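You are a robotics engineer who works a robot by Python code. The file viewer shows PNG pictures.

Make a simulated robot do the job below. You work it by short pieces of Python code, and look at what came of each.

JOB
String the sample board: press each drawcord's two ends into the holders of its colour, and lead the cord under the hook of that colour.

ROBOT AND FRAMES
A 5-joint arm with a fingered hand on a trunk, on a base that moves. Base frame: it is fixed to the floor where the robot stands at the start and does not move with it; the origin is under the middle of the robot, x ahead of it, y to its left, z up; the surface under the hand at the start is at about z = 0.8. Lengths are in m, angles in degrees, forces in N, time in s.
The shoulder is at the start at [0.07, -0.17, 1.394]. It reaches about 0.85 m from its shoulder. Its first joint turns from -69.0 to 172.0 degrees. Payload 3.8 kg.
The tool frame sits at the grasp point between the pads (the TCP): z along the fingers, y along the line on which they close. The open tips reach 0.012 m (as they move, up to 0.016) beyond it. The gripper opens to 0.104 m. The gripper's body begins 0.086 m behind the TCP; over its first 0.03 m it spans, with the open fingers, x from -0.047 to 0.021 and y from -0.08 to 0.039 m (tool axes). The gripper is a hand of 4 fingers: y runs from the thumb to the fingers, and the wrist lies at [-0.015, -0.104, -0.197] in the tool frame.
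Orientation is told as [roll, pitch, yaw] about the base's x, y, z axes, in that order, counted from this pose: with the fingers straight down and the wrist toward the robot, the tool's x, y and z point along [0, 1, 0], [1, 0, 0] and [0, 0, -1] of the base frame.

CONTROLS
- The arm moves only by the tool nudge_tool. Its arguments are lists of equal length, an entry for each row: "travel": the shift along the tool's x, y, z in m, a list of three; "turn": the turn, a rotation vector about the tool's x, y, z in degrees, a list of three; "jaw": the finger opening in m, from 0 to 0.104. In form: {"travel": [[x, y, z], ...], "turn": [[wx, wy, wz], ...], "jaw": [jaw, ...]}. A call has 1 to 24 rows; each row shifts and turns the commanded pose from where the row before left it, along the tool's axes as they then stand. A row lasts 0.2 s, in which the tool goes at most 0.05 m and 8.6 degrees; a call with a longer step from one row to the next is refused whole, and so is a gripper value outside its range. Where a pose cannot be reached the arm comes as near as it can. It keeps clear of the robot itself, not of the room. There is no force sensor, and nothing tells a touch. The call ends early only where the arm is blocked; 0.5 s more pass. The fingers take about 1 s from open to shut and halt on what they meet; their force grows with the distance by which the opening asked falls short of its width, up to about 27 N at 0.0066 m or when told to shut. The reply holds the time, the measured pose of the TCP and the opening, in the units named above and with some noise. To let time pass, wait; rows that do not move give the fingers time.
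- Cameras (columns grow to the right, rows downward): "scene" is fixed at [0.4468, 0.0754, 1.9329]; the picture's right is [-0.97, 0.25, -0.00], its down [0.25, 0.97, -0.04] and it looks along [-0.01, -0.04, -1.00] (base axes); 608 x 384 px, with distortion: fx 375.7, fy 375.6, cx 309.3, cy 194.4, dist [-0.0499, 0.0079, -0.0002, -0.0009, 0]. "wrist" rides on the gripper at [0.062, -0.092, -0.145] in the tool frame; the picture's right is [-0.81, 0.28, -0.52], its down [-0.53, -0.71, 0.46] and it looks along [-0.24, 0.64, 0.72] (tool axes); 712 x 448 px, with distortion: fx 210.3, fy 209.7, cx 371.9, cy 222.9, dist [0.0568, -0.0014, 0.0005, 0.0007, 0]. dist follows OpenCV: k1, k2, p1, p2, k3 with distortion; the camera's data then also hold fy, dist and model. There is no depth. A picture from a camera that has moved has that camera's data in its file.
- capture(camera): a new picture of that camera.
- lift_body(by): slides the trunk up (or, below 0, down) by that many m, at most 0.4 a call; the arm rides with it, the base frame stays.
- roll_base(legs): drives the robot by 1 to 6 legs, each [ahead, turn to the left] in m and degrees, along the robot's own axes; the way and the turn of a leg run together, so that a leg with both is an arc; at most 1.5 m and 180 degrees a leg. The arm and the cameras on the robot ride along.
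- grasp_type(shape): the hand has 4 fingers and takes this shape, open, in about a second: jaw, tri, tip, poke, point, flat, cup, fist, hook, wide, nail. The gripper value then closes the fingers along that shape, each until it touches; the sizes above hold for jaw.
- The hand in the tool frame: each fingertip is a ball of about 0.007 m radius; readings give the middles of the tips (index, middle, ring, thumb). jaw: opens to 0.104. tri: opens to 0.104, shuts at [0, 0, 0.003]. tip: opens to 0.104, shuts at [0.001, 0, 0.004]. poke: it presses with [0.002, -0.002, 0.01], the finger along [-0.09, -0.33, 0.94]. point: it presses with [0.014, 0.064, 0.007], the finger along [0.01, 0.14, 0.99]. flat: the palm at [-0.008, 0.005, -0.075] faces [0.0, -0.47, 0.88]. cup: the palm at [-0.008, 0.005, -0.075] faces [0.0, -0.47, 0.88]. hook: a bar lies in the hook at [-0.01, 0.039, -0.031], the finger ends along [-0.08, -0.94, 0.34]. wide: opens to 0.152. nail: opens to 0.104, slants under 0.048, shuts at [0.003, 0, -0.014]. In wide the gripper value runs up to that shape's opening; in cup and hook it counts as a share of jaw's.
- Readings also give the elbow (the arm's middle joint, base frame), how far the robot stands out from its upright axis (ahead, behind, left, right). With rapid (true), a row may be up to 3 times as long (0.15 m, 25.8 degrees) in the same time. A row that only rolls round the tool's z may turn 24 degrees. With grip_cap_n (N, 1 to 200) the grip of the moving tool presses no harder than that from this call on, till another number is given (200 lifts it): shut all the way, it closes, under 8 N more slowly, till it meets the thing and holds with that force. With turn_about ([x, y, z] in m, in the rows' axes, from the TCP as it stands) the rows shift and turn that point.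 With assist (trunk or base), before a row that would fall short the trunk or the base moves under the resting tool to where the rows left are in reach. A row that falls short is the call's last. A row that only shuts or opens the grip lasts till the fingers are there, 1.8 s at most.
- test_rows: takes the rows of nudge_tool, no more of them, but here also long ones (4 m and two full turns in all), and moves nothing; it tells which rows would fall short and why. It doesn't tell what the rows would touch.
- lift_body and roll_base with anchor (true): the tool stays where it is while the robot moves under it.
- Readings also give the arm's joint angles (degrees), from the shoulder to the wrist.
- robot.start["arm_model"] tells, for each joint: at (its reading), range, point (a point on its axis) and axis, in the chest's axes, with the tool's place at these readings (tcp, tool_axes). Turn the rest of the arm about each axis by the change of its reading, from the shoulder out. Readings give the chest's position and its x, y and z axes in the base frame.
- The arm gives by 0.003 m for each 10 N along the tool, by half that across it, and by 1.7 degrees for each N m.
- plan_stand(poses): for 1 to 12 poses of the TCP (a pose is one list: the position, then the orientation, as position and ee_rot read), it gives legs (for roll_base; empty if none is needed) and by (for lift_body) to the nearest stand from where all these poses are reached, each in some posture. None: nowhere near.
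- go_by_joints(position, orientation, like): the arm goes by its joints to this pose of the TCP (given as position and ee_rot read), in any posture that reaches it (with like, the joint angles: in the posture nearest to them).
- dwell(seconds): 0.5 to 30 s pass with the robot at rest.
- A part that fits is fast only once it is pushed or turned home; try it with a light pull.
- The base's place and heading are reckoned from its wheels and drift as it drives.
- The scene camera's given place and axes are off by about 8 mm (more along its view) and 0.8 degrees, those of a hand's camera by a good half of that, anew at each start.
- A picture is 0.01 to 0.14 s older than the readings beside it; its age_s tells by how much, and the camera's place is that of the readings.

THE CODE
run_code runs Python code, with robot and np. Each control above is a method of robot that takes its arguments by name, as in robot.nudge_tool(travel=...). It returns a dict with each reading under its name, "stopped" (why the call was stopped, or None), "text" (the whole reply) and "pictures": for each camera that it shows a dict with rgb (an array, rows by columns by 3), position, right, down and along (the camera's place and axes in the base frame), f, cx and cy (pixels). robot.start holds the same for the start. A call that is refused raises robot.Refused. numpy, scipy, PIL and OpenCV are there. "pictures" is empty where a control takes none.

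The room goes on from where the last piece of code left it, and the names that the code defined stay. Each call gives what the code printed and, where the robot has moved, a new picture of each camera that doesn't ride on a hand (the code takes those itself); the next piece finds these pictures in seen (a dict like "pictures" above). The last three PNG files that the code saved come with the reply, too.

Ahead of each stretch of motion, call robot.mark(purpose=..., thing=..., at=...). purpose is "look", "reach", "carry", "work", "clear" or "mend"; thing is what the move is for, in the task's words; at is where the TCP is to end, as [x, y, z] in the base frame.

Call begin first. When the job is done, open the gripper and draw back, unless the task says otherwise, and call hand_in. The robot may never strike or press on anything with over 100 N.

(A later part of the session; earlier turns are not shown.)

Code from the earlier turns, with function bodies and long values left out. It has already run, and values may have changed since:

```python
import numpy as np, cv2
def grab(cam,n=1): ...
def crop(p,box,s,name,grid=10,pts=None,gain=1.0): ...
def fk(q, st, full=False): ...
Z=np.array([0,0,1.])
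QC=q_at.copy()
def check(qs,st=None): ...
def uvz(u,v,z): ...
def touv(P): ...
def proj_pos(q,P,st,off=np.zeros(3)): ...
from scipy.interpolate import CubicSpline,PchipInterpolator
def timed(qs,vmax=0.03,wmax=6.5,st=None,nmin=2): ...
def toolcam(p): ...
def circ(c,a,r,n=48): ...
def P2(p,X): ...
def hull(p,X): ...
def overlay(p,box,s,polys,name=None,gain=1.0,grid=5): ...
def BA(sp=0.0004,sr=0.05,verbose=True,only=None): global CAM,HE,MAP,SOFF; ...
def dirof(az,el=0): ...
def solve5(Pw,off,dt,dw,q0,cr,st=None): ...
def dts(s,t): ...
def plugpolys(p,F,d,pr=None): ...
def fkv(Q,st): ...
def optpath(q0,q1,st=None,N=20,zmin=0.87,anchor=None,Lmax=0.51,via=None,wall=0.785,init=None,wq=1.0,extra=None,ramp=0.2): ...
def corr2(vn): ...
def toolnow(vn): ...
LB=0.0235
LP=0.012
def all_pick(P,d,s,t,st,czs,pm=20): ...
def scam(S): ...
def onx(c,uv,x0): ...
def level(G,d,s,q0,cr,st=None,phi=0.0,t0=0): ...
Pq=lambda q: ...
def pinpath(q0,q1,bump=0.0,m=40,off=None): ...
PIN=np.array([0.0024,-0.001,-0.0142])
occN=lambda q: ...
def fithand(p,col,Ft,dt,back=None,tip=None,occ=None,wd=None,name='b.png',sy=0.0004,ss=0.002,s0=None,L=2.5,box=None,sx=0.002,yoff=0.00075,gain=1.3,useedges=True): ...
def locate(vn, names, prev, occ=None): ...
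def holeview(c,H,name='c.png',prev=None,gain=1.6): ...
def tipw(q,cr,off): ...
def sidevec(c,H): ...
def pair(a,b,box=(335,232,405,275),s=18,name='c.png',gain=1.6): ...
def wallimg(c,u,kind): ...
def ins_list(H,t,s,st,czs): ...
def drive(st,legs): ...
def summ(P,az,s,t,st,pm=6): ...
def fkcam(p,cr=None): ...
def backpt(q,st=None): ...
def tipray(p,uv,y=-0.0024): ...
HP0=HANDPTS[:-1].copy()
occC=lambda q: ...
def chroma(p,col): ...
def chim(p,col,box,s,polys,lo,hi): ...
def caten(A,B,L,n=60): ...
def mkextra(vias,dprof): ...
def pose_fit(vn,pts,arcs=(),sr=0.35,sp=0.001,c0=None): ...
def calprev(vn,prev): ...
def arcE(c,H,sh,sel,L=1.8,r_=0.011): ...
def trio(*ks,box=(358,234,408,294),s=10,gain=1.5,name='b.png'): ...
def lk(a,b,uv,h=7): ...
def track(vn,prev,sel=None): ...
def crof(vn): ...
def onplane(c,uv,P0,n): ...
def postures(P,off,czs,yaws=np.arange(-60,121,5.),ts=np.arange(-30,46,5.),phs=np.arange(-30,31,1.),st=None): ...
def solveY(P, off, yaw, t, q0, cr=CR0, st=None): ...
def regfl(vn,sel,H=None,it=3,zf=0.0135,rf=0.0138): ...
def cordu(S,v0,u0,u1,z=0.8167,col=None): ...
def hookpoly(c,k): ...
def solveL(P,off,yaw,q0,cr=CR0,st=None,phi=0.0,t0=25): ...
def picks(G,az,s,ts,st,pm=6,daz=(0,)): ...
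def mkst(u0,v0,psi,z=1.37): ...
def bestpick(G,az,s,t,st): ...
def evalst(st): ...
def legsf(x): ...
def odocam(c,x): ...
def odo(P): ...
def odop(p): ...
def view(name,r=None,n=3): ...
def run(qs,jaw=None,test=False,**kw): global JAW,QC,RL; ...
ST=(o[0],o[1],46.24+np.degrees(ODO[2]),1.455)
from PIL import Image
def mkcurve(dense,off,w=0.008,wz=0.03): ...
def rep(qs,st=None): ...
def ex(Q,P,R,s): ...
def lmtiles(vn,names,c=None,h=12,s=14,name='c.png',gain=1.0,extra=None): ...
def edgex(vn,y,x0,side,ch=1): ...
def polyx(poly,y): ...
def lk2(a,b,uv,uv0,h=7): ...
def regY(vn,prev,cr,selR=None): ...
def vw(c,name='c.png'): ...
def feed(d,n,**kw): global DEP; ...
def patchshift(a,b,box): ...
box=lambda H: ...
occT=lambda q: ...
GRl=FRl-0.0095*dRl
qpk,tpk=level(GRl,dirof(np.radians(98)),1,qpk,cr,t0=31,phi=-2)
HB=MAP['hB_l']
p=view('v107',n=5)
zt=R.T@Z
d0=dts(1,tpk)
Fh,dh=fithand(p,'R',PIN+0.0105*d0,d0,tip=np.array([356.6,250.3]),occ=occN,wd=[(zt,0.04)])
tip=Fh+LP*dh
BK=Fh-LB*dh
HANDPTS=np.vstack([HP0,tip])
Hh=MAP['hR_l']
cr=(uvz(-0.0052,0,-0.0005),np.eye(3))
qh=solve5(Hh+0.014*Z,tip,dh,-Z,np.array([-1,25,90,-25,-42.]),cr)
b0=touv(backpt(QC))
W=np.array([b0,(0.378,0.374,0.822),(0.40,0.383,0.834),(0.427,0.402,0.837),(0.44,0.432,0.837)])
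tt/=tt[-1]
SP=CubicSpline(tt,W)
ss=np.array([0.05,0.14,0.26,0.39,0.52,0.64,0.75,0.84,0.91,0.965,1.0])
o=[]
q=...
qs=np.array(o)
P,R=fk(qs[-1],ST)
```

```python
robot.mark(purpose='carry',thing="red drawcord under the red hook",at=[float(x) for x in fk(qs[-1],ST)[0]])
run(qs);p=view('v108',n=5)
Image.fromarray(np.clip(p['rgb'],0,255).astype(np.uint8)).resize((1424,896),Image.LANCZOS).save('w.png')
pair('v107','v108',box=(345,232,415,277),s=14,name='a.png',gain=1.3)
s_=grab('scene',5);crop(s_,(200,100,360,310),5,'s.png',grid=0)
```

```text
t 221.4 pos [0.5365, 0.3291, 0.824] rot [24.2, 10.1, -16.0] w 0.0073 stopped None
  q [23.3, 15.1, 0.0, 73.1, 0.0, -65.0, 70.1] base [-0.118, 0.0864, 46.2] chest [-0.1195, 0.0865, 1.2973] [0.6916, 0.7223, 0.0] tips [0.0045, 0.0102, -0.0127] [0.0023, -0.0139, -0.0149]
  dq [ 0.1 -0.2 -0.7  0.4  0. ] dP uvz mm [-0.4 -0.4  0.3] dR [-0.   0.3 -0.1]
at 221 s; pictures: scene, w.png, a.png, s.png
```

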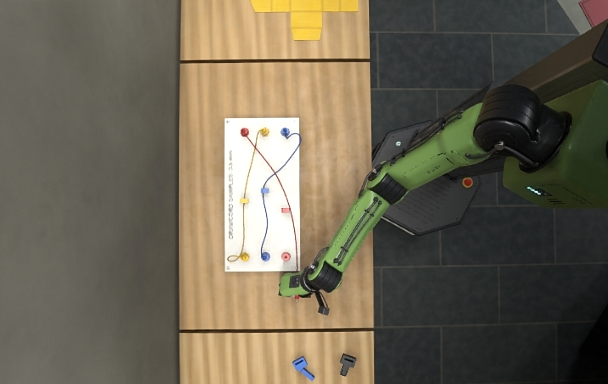

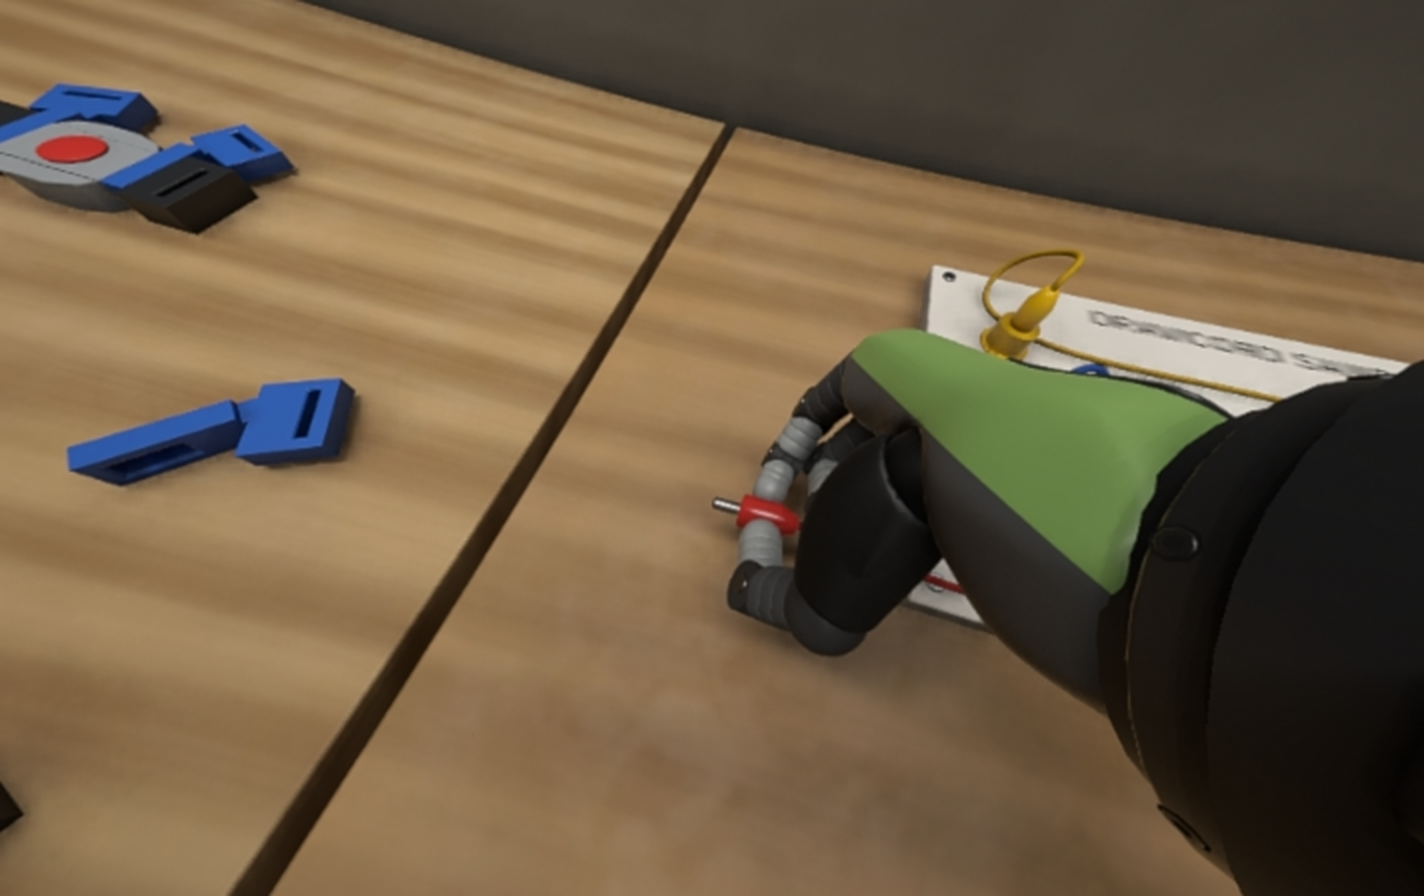

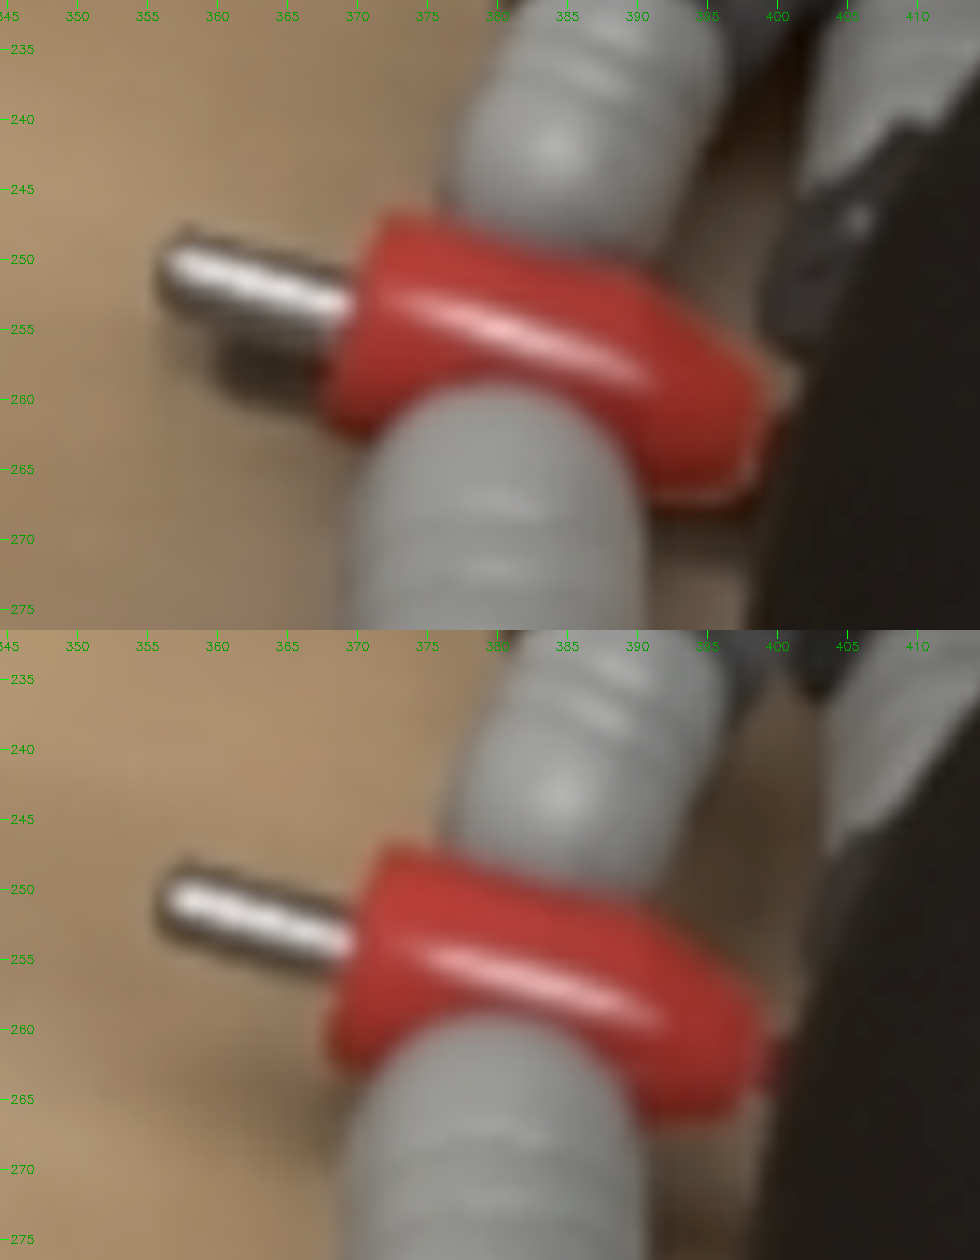

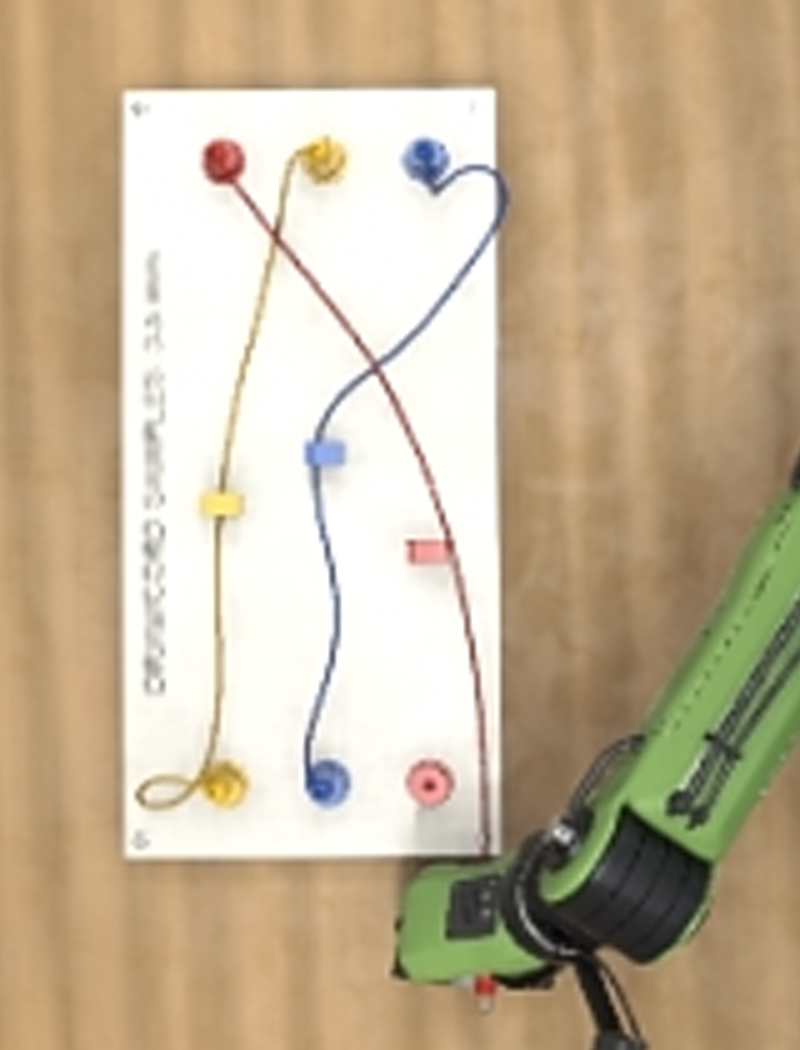

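```python
b0=backpt(QC);b1=uvz(0.448,0.440,0.835);q=QC;o=[]
for s in (0.35,0.72,1.0):
    q=solve5(b0+(b1-b0)*s,BK,dh,dirof(np.radians(88+3*s),-np.radians(6)),q,cr);o.append(q)
qs=np.array(o);rep(qs)
robot.mark(purpose='carry',thing="red drawcord under the red hook",at=[float(x) for x in fk(qs[-1],ST)[0]])
run(qs);p=view('v109',n=3)
pair('v108','v109',box=(345,232,415,277),s=14,name='a.png',gain=1.3)
s_=grab('scene',5);crop(s_,(200,100,360,310),5,'s.png',grid=0)
cs=scam(s_);HKR=uvz(0.4715,0.194,0.835)
overlay(cs,(270,195,305,228),24,[P2(cs,box(HKR)),P2(cs,box(HKR-0.018*Z))],name='c.png')
```

```text
[ 24.  15.  73. -64.  69.] [0.443 0.435 0.836] 0.244 [0.509 0.825 0.204 1.005 0.371 1.011] [ 0.02  0.99 -0.1 ] [-0.14  0.41 -0.9 ] [ 0.99 -0.01 -0.16]
[ 24.  15.  72. -63.  67.] [0.446 0.438 0.836] 0.246 [0.511 0.824 0.205 1.006 0.373 1.009] [-0.    0.99 -0.1 ] [-0.13  0.41 -0.9 ] [ 0.99  0.01 -0.14]
[ 24.  15.  71. -62.  66.] [0.448 0.44  0.835] 0.248 [0.513 0.824 0.206 1.007 0.374 1.008] [-0.02  0.99 -0.1 ] [-0.13  0.41 -0.9 ] [ 0.99  0.02 -0.13]
3
t 222.3 pos [0.5451, 0.3341, 0.8203] rot [24.1, 7.8, -12.6] w 0.0073 stopped None
  q [24.5, 15.0, 0.0, 70.1, 0.0, -61.0, 66.3] base [-0.118, 0.0864, 46.2] chest [-0.1194, 0.0866, 1.2973] [0.6916, 0.7223, -0.0002] tips [0.0045, 0.0102, -0.0127] [0.0023, -0.0139, -0.0149]
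  dq [ 0.1 -0.2 -0.7  0.6 -0.1] dP uvz mm [-0.9 -1.4 -1.4] dR [-0.1  0.3  0. ]
at 222 s; pictures: scene, a.png, s.png, c.png
```

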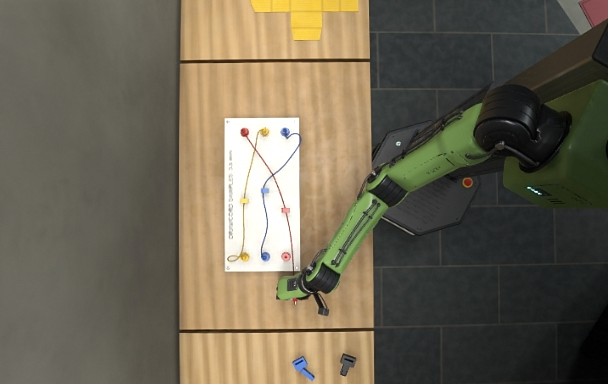

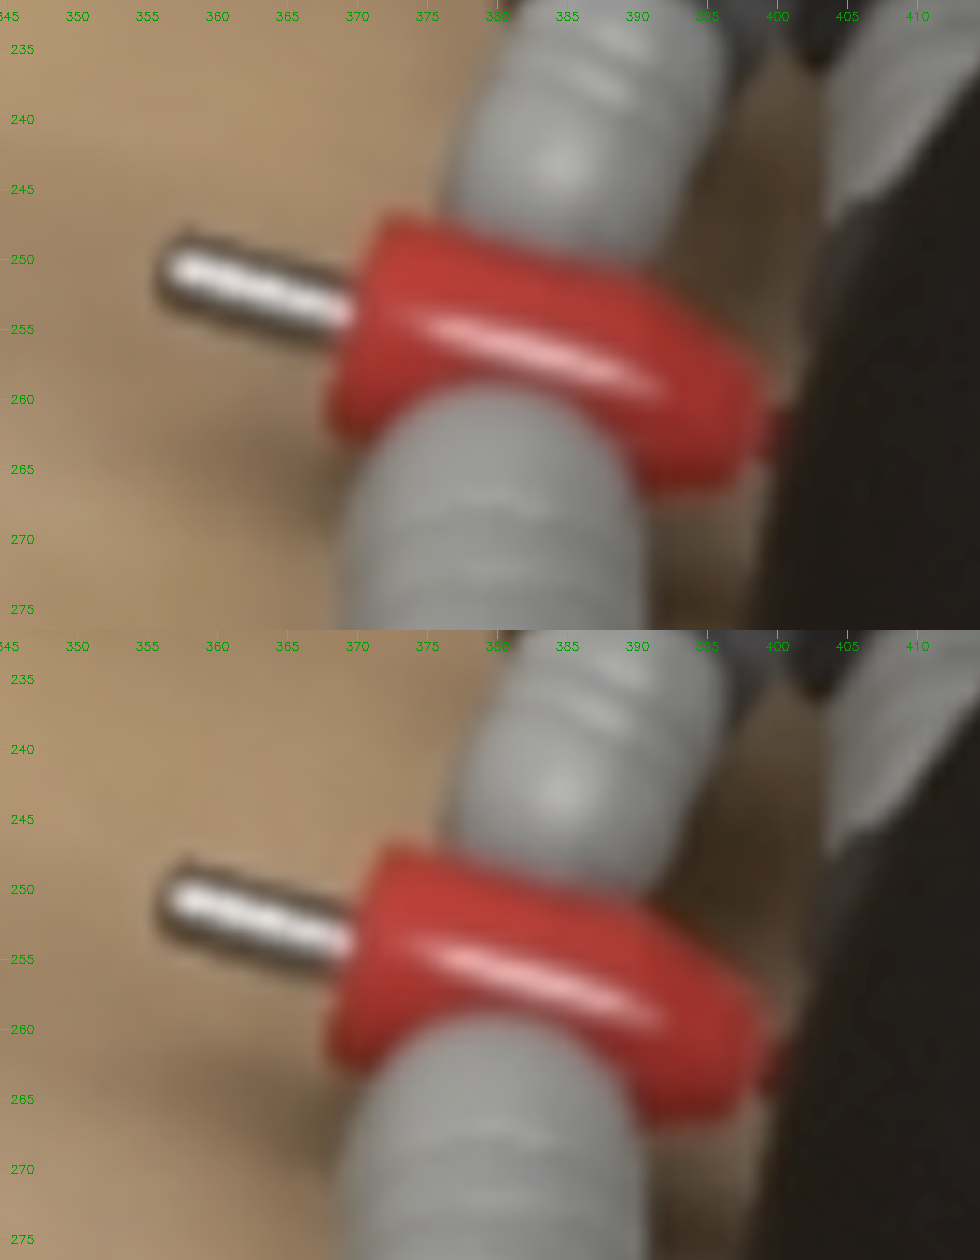

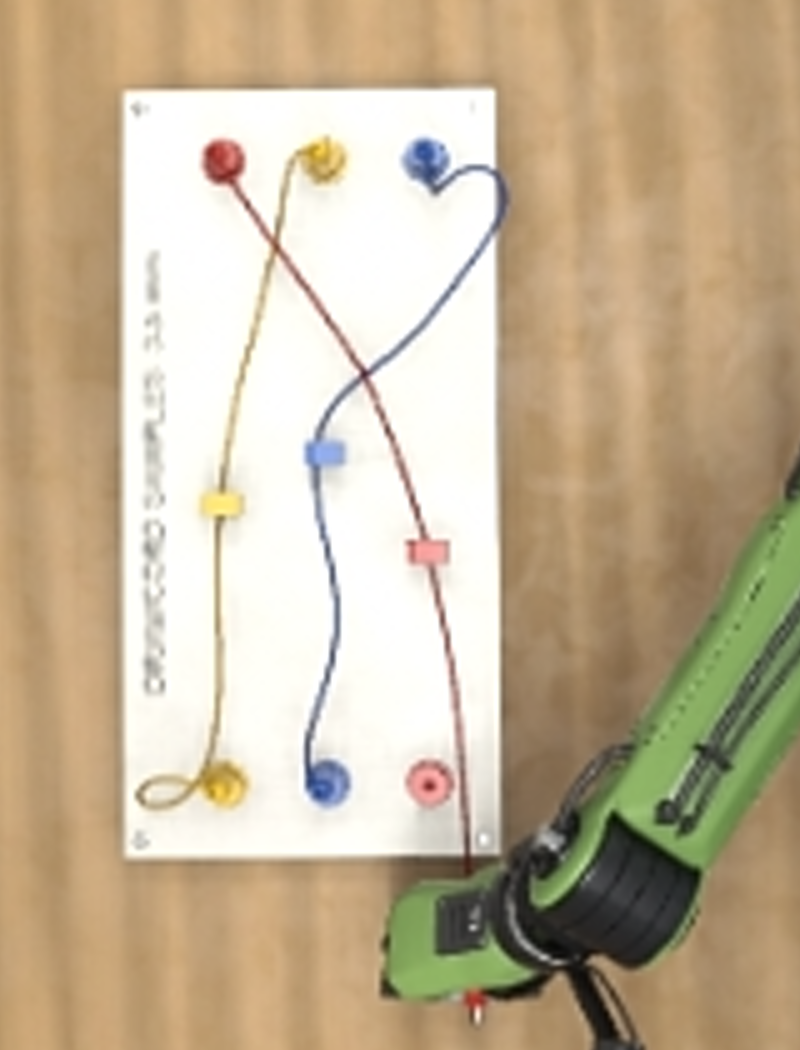

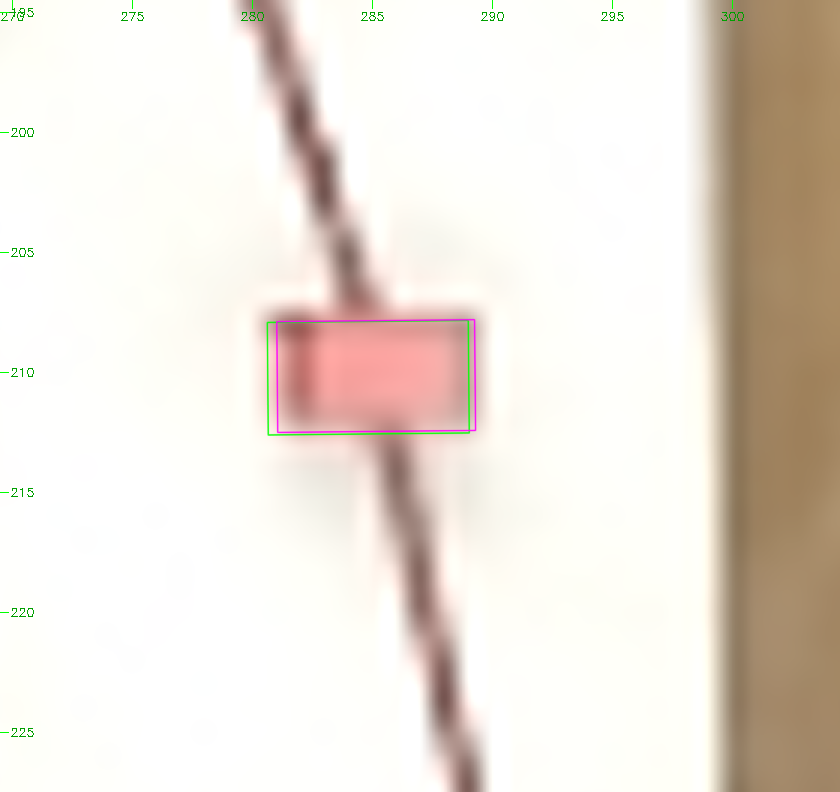

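```python
b0=touv(backpt(QC));b1=touv(backpt(qh))
W=np.array([b0,(0.454,0.434,0.865),(0.472,0.424,0.892),(0.497,0.408,0.908),(0.508,0.378,0.912),(0.502,0.348,0.906),(0.484,0.335,0.893),b1])
tt=np.array([0,0.10,0.21,0.34,0.5,0.67,0.85,1.0]);SP=CubicSpline(tt,W)
def ex(Q,P,R,s):
    B=P+R@BK+cr[0];T=np.array([uvz(*x) for x in SP(s)]);D=R@dh
    return np.r_[((B-T)/0.002).ravel(),np.clip(-D[:,2]-np.interp(s,[0,0.34,0.6,1],[0.15,0.55,0.9,1.01]),0,None)/0.03]
path=optpath(QC,qh,zmin=0.84,extra=ex,ramp=0.15)
qs=timed(path,vmax=0.02,wmax=6.5);rep(qs)
def clr(qs):
    o=[]
    for q in qs:
        P,R=fk(q,ST);H=P+cr[0]+HANDPTS@R.T;d_=np.linalg.norm((H-HB)[:,:2],axis=1);o.append(np.hypot(np.clip(d_-0.008,0,None),np.clip(H[:,2]-0.868,0,None)).min())
    return np.round(o,3)
print(clr(qs));print(run(qs,test=True))
```

```text
[ 24.  15.  73. -62.  64.] [0.449 0.439 0.842] 0.248 [0.512 0.832 0.205 1.006 0.373 1.012] [-0.05  0.99 -0.11] [-0.12  0.4  -0.91] [ 0.99  0.06 -0.1 ]
[ 23.  16.  76. -62.  59.] [0.451 0.437 0.854] 0.247 [0.511 0.846 0.206 1.004 0.37  1.021] [-0.12  0.98 -0.14] [-0.09  0.37 -0.92] [ 0.99  0.13 -0.04]
[ 22.  17.  79. -61.  54.] [0.456 0.433 0.868] 0.245 [0.512 0.86  0.208 1.003 0.37  1.031] [-0.18  0.97 -0.17] [-0.05  0.34 -0.94] [0.98 0.21 0.03]
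[ 21.  18.  81. -60.  49.] [0.463 0.429 0.881] 0.244 [0.519 0.873 0.211 1.003 0.371 1.039] [-0.24  0.95 -0.22] [ 0.    0.32 -0.95] [0.95 0.28 0.1 ]
[ 21.  19.  83. -59.  44.] [0.472 0.424 0.892] 0.242 [0.527 0.883 0.215 1.004 0.374 1.045] [-0.28  0.92 -0.27] [ 0.06  0.28 -0.96] [0.92 0.35 0.16]
[ 20.  21.  84. -57.  38.] [0.482 0.419 0.9  ] 0.24 [0.535 0.889 0.22  1.005 0.378 1.048] [-0.32  0.89 -0.33] [ 0.12  0.25 -0.96] [0.88 0.42 0.22]
[ 19.  22.  84. -55.  33.] [0.492 0.412 0.906] 0.236 [0.542 0.892 0.224 1.006 0.382 1.049] [-0.35  0.85 -0.4 ] [ 0.18  0.22 -0.96] [0.83 0.49 0.27]
[ 18.  23.  85. -53.  28.] [0.5   0.404 0.909] 0.231 [0.546 0.893 0.226 1.006 0.385 1.048] [-0.37  0.81 -0.46] [ 0.24  0.19 -0.95] [0.78 0.55 0.31]
[ 17.  24.  86. -51.  23.] [0.505 0.396 0.911] 0.225 [0.547 0.893 0.228 1.006 0.385 1.045] [-0.38  0.76 -0.53] [ 0.3   0.15 -0.94] [0.71 0.62 0.33]
[ 15.  25.  88. -50.  18.] [0.507 0.386 0.912] 0.217 [0.546 0.891 0.228 1.005 0.384 1.042] [-0.38  0.7  -0.6 ] [ 0.37  0.12 -0.92] [0.65 0.68 0.35]
[ 13.  27.  89. -48.  13.] [0.508 0.376 0.912] 0.208 [0.542 0.888 0.228 1.004 0.382 1.038] [-0.38  0.64 -0.67] [ 0.42  0.09 -0.9 ] [0.58 0.74 0.35]
[ 11.  28.  90. -46.   8.] [0.508 0.367 0.911] 0.199 [0.539 0.885 0.227 1.003 0.379 1.033] [-0.37  0.57 -0.73] [ 0.48  0.07 -0.87] [0.5  0.79 0.34]
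[  9.  28.  92. -45.   3.] [0.506 0.358 0.909] 0.19 [0.535 0.882 0.225 1.003 0.375 1.028] [-0.35  0.5  -0.79] [ 0.54  0.05 -0.84] [0.43 0.84 0.32]
[  7.  29.  93. -43.  -2.] [0.503 0.35  0.907] 0.182 [0.529 0.877 0.223 1.002 0.371 1.022] [-0.32  0.43 -0.84] [ 0.59  0.04 -0.81] [0.35 0.89 0.3 ]
[  5.  30.  94. -41.  -8.] [0.499 0.344 0.904] 0.175 [0.522 0.873 0.22  1.001 0.366 1.016] [-0.29  0.36 -0.89] [ 0.64  0.03 -0.77] [0.27 0.93 0.26]
[  3.  30.  95. -39. -13.] [0.494 0.339 0.9  ] 0.168 [0.514 0.868 0.216 1.    0.36  1.01 ] [-0.25  0.28 -0.92] [ 0.69  0.03 -0.72] [0.19 0.96 0.22]
[  1.  30.  95. -37. -19.] [0.488 0.336 0.896] 0.163 [0.505 0.863 0.211 0.999 0.354 1.003] [-0.21  0.21 -0.95] [ 0.73  0.04 -0.68] [0.11 0.98 0.17]
[ -0.  29.  96. -35. -25.] [0.482 0.335 0.891] 0.159 [0.495 0.857 0.206 0.997 0.349 0.995] [-0.15  0.15 -0.98] [ 0.78  0.05 -0.63] [0.04 0.99 0.12]
[ -1.  29.  95. -33. -32.] [0.477 0.334 0.887] 0.156 [0.486 0.852 0.201 0.995 0.344 0.987] [-0.09  0.08 -0.99] [ 0.81  0.07 -0.58] [-0.03  1.    0.06]
[ -2.  28.  95. -31. -38.] [0.473 0.333 0.882] 0.154 [0.483 0.847 0.197 0.993 0.34  0.98 ] [-0.03  0.03 -1.  ] [ 0.84  0.08 -0.53] [-0.09  1.    0.01]
[ -2.  28.  95. -30. -41.] [0.472 0.333 0.88 ] 0.153 [0.482 0.845 0.195 0.993 0.339 0.976] [-0. -0. -1.] [ 0.86  0.09 -0.5 ] [-0.12  0.99 -0.02]
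21
[0.058 0.06  0.067 0.076 0.077 0.078 0.08  0.081 0.079 0.07  0.06  0.051 0.044 0.038 0.036 0.036 0.038 0.041 0.045 0.048 0.049]
every row is in reach
at 222 s; pictures: scene
```

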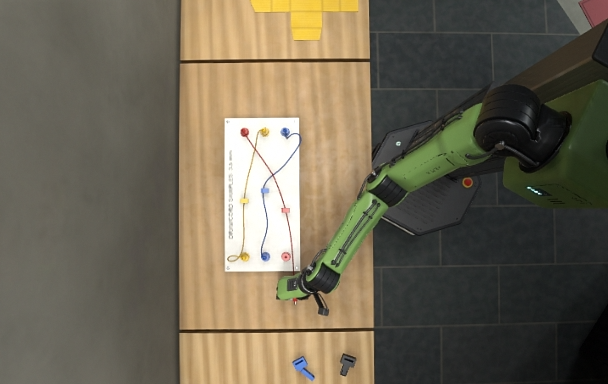

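```python
robot.mark(purpose='carry',thing="red drawcord's left end",at=[float(x) for x in fk(qh,ST)[0]])
run(qs);p=view('v110',n=5)
Image.fromarray(np.clip(p['rgb'],0,255).astype(np.uint8)).resize((1424,896),Image.LANCZOS).save('w.png')
c=fkcam(p,cr);holeview(c,Hh)
s_=grab('scene',5);crop(s_,(200,100,360,310),5,'s.png',grid=0)
```

```text
t 226.9 pos [0.5517, 0.2073, 0.8612] rot [-59.5, 1.2, 82.8] w 0.0074 stopped None
  q [-2.5, 27.9, 0.0, 94.5, 0.0, -29.9, -40.5] base [-0.118, 0.0864, 46.2] chest [-0.1194, 0.0865, 1.2973] [0.6916, 0.7223, -0.0001] tips [0.0045, 0.0102, -0.0127] [0.0025, -0.014, -0.0147]
  dq [-0.1 -0.2 -0.4  0.1  0. ] dP uvz mm [ 0.4 -1.  -0.5] dR [-0.1  0.3 -0. ]
at 227 s; pictures: scene, w.png, c.png, s.png
```

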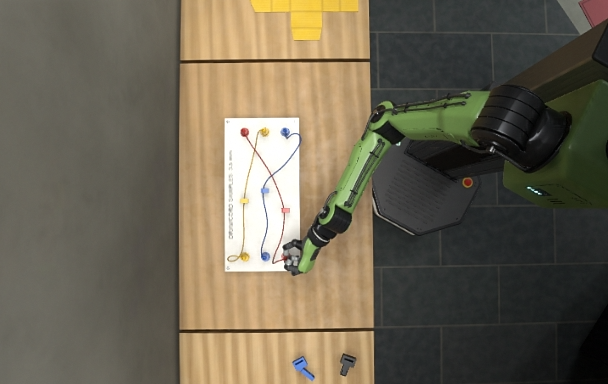

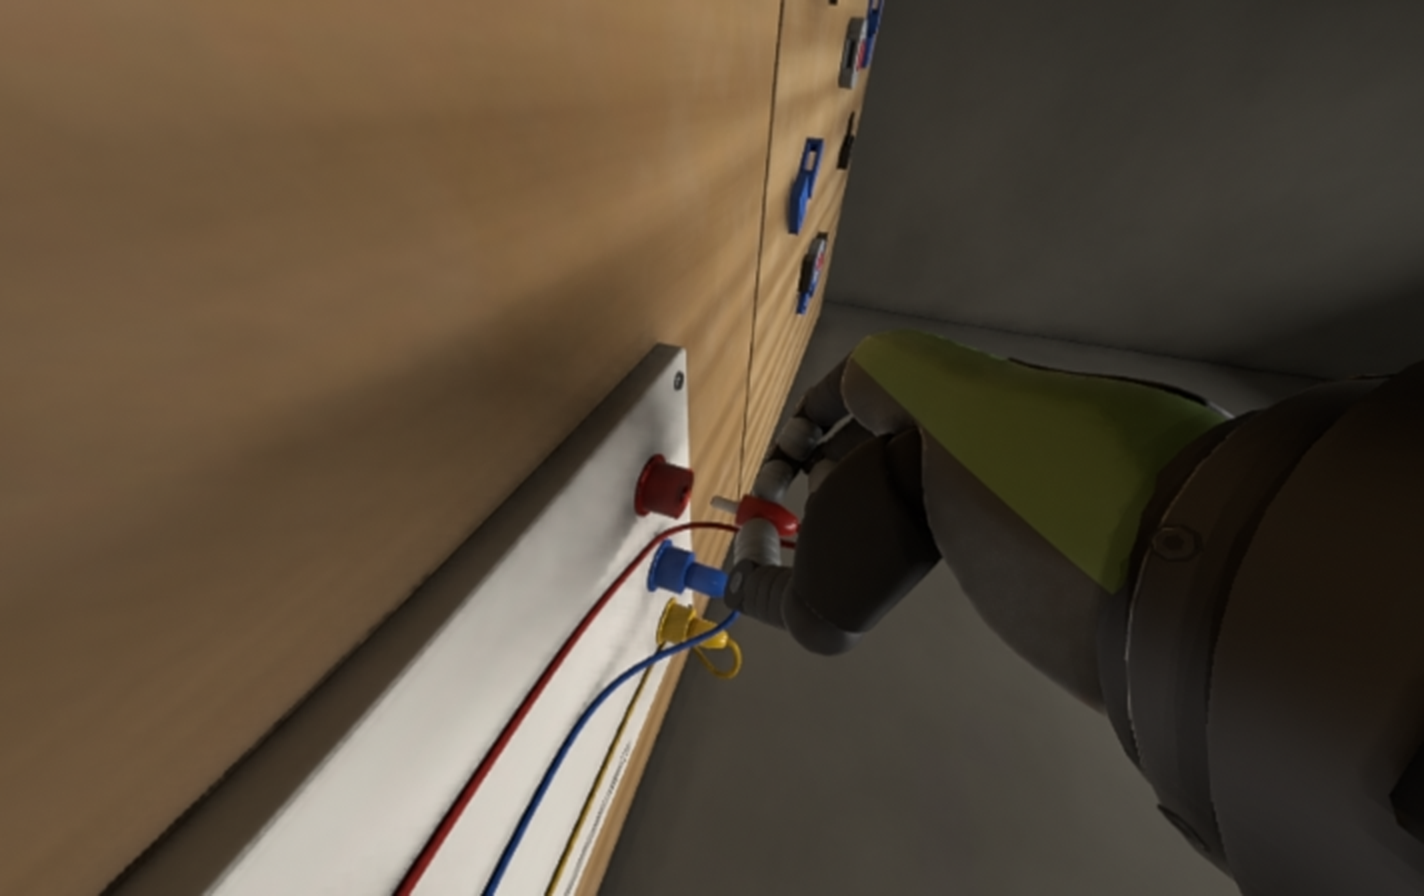

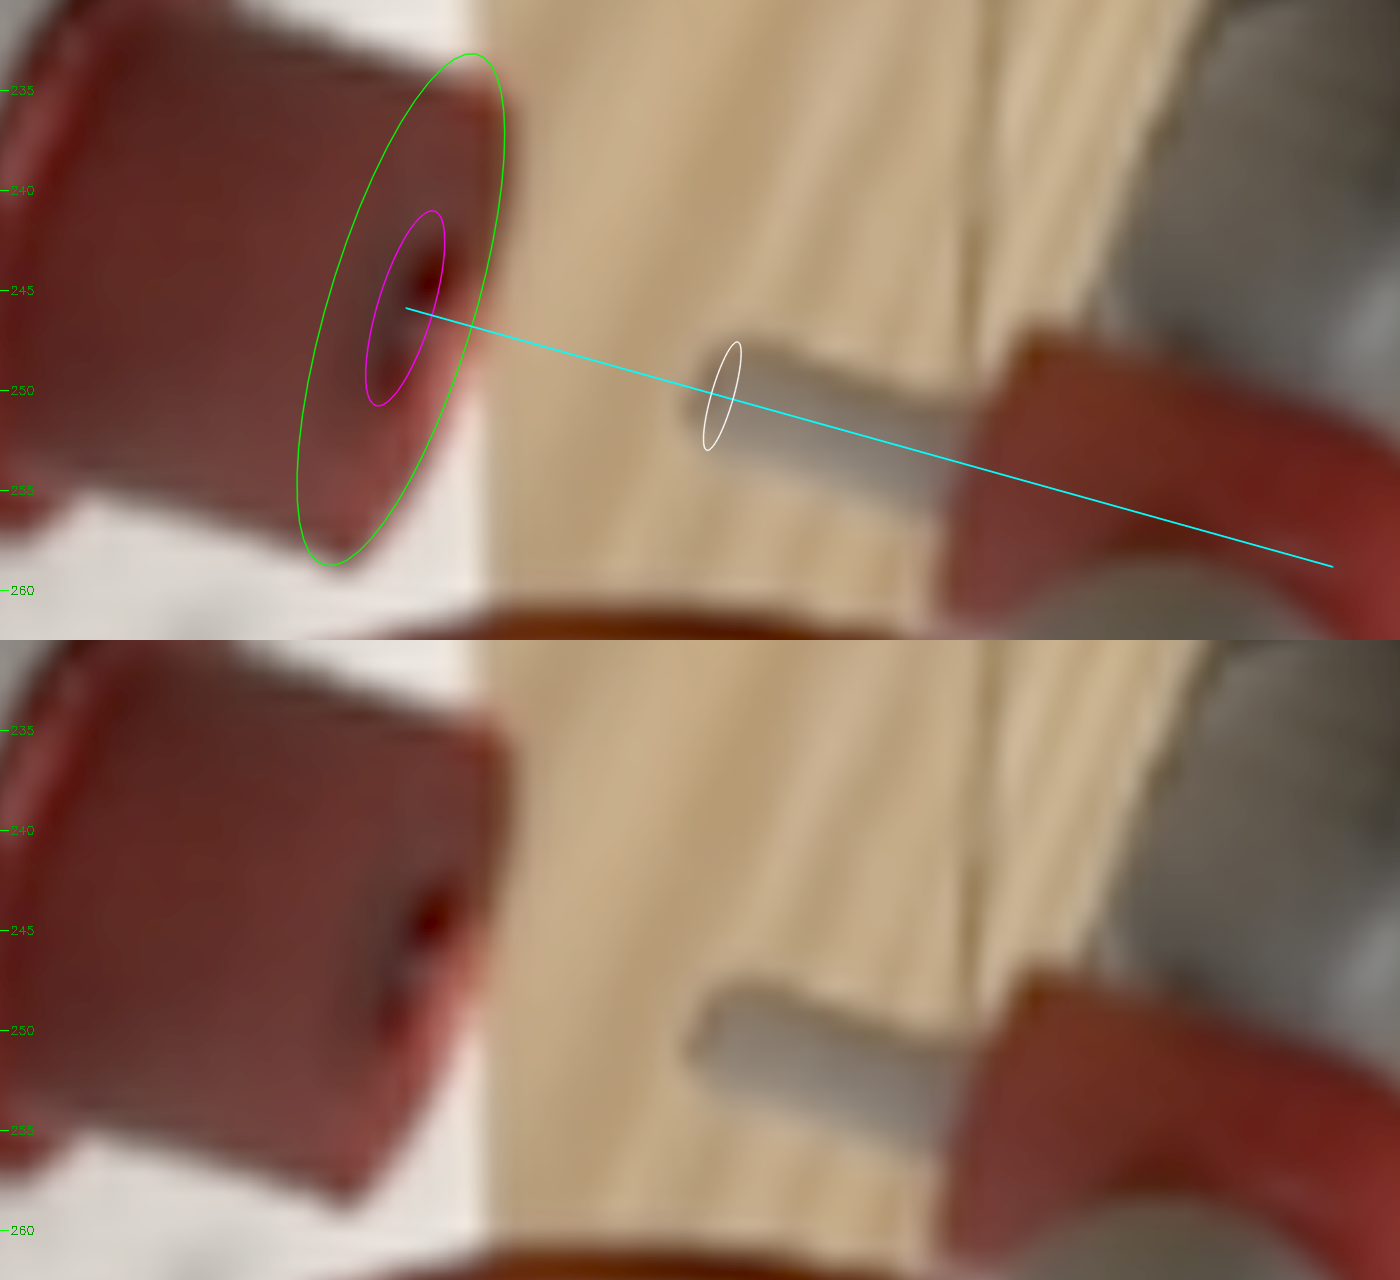

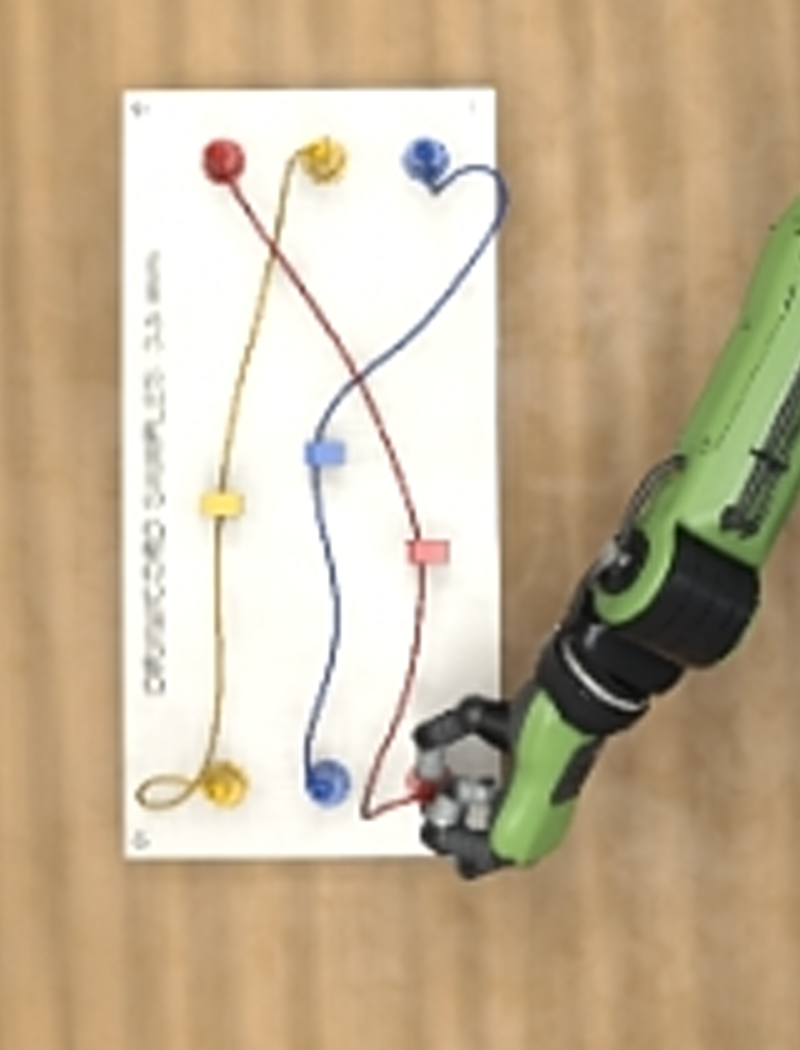

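```python
HYl=MAP['hY_l']
def sil(c,H,z0,z1,r_):return hull(c,np.vstack([circ(H+z0*Z,Z,r_,48),circ(H+z1*Z,Z,r_,48)]))
def leftview(c,name='c.png',gain=1.5):
    T=[]
    for H in (Hh,HB,HYl):
        X,Y=P2(c,H).round().astype(int);b=(X-24,Y-18,X+26,Y+16)
        T.append(np.hstack([overlay(c,b,14,[sil(c,H,0,-0.013,0.011),P2(c,circ(H-0.0135*Z,Z,0.0138)),plugpolys(c,H,-Z)[0]],gain=gain),crop(c,b,14,None,grid=5,gain=gain)]))
    Image.fromarray(np.vstack(T)).save(name)
leftview(c);lmtiles('v110',['c_nl','c_fl'],c=c,h=16,s=14,name='a.png',gain=1.3)
pair('v109','v110',box=(345,232,415,277),s=14,name='b.png',gain=1.6)
```

```text
c_nl [342.06 171.97]
c_fl [345.39 301.14]
at 227 s; pictures: c.png, a.png, b.png
```

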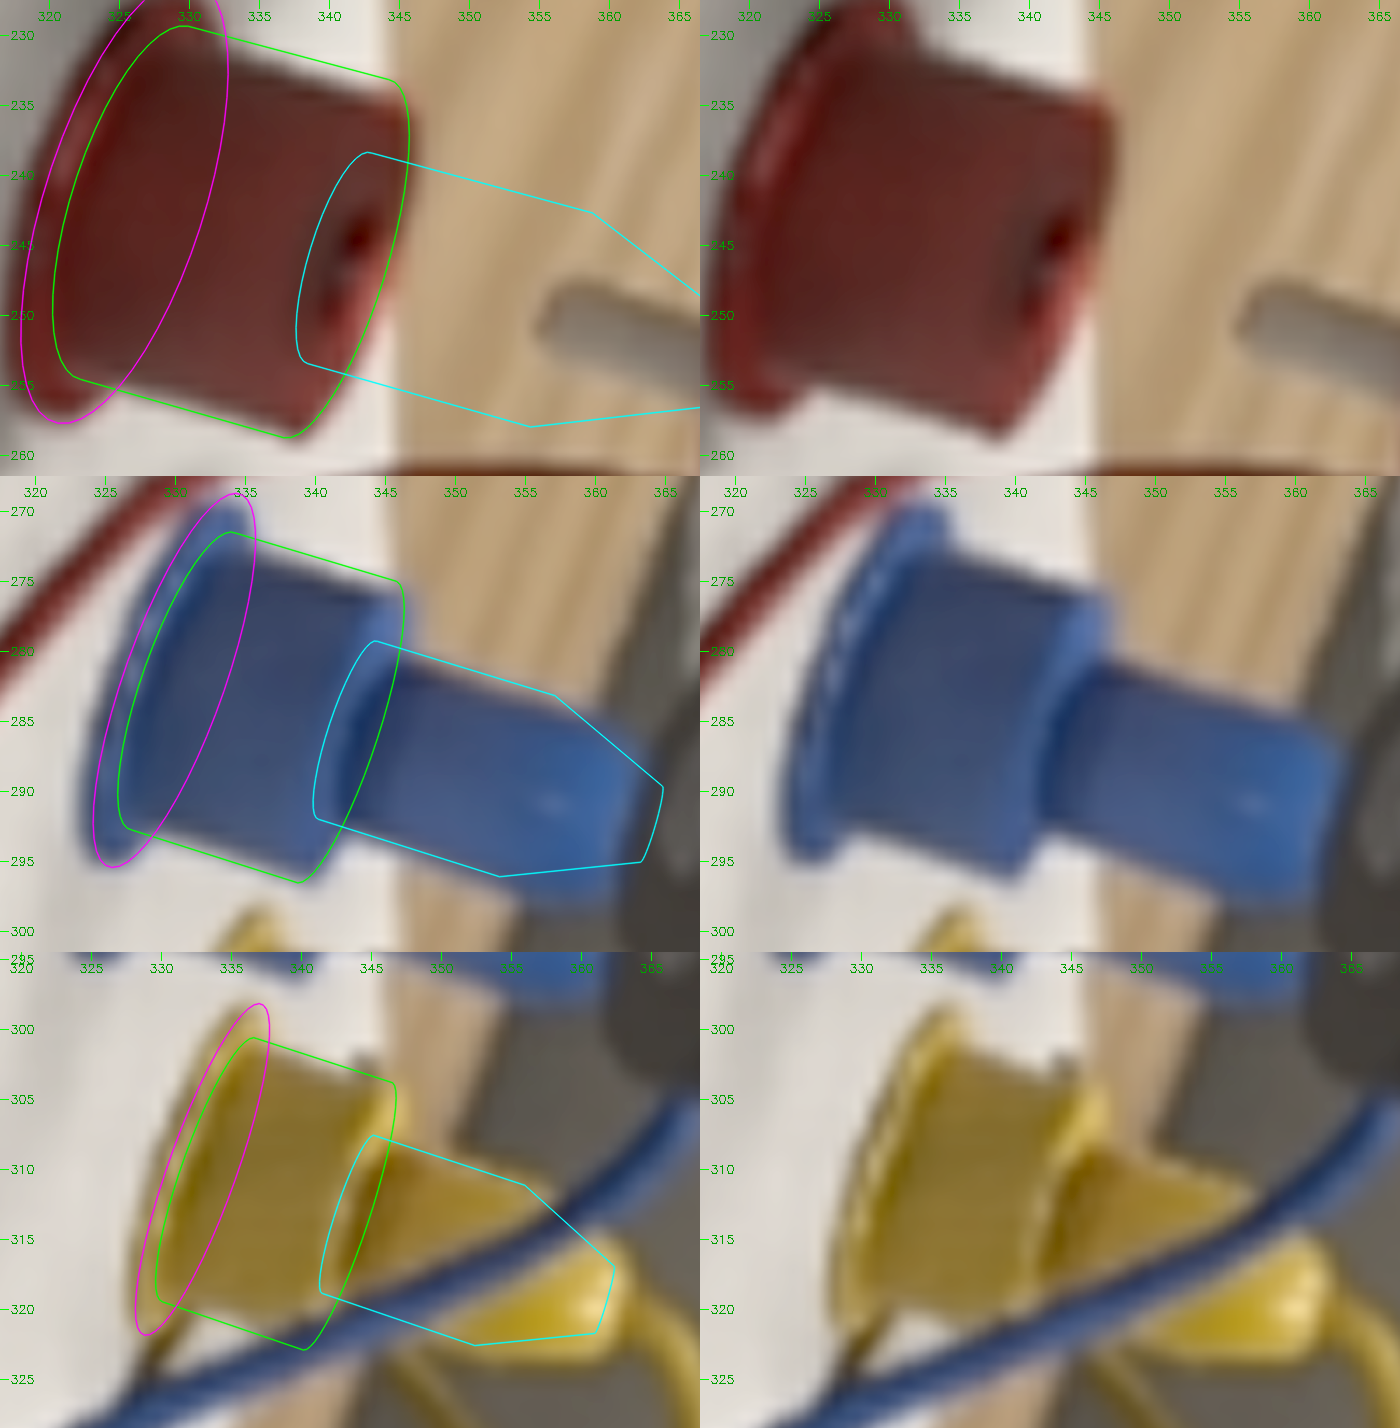

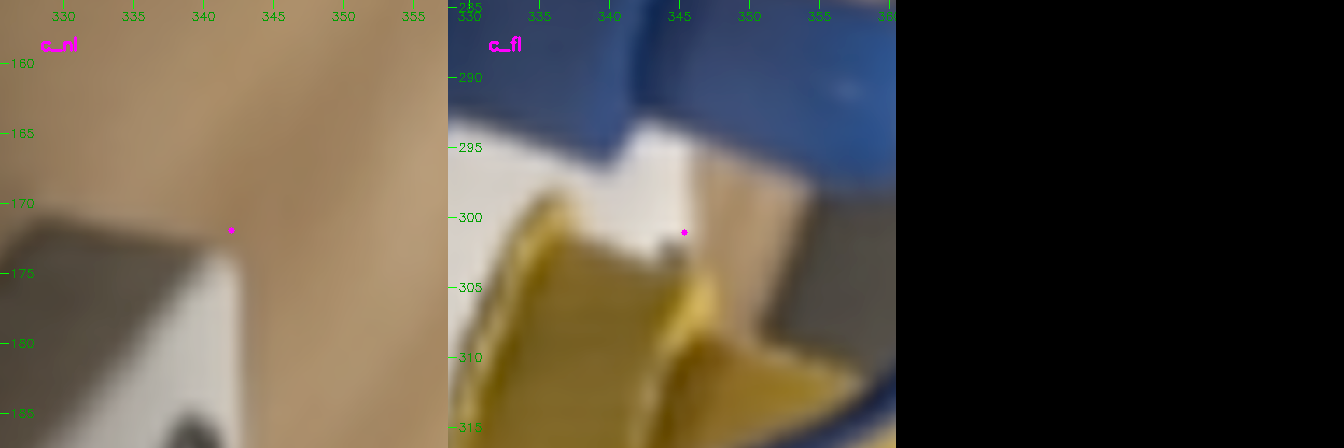

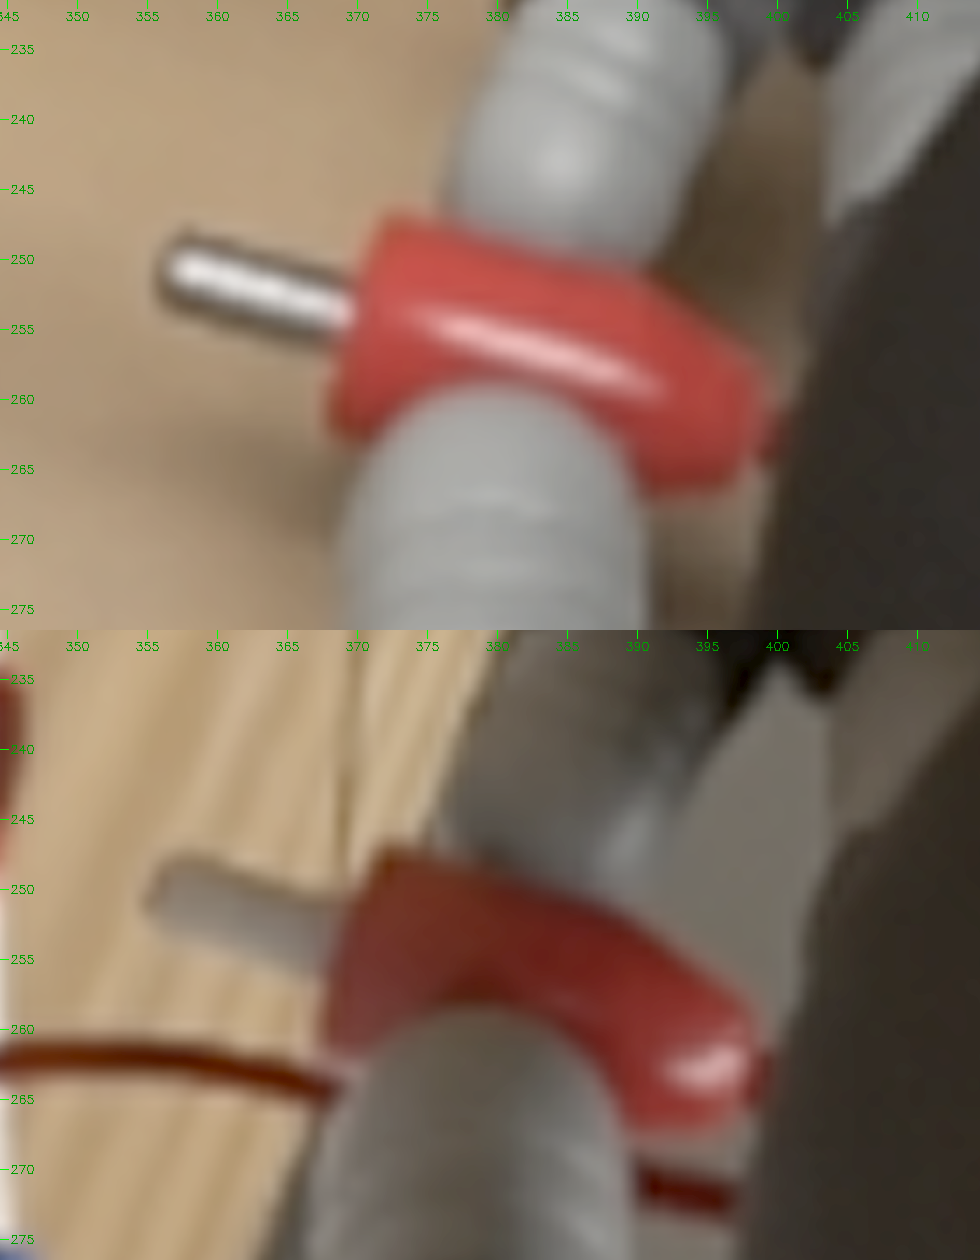

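```python
c0=fkcam(p,cr)
pts=[(MAP['c_nl'],np.array([342.5,172.8]),0.5),(Hh,P2(c0,Hh)+[0.35,0.6],0.3),(HB,P2(c0,HB)+[0.2,0.45],0.3),(HYl,P2(c0,HYl)+[0.2,0.15],0.4)]
c=pose_fit('v110',pts,c0=c0,sr=0.35,sp=0.0015)
Fo,do=Fh.copy(),dh.copy()
e1=np.cross(do,[0,1,0]);e1/=np.linalg.norm(e1)
Fh,dh=fithand(p,'R',Fo,do,tip=np.array([355.9,250.2]),occ=lambda q:occN(q) or (q[1]>260.5 and q[0]<372),wd=[(e1,0.04)],sx=0.0012)
tip=Fh+LP*dh;BK=Fh-LB*dh
P,R=toolnow('v110');print('tip-hole',(1000*touv(P+R@tip-Hh)).round(2),touv(R@dh),'ray',touv((Hh-c['position'])/np.linalg.norm(Hh-c['position'])))
```

```text
rot [-0.   -0.02 -0.05] shift [-0.72 -0.01 -0.23] res [-0.1 -0.1 -0.1 -0.   0.1 -0.2 -0.   0.3]
F [10.439  -1.5917 -7.6733] d [0.8708 0.0336 0.4905] t 29.4 yaw 1.9 tip [20.8888 -1.1879 -1.7879] sd tip [0.7044 0.4565 0.1695] s 8.9 off [-0.9 -0.7  1.6] rms 0.31 40
tip-hole [-0.93 -0.25 13.3 ] [-0.0154  0.0119 -0.9998] ray [ 0.7546  0.5972 -0.2718]
at 227 s; pictures: b.png
```

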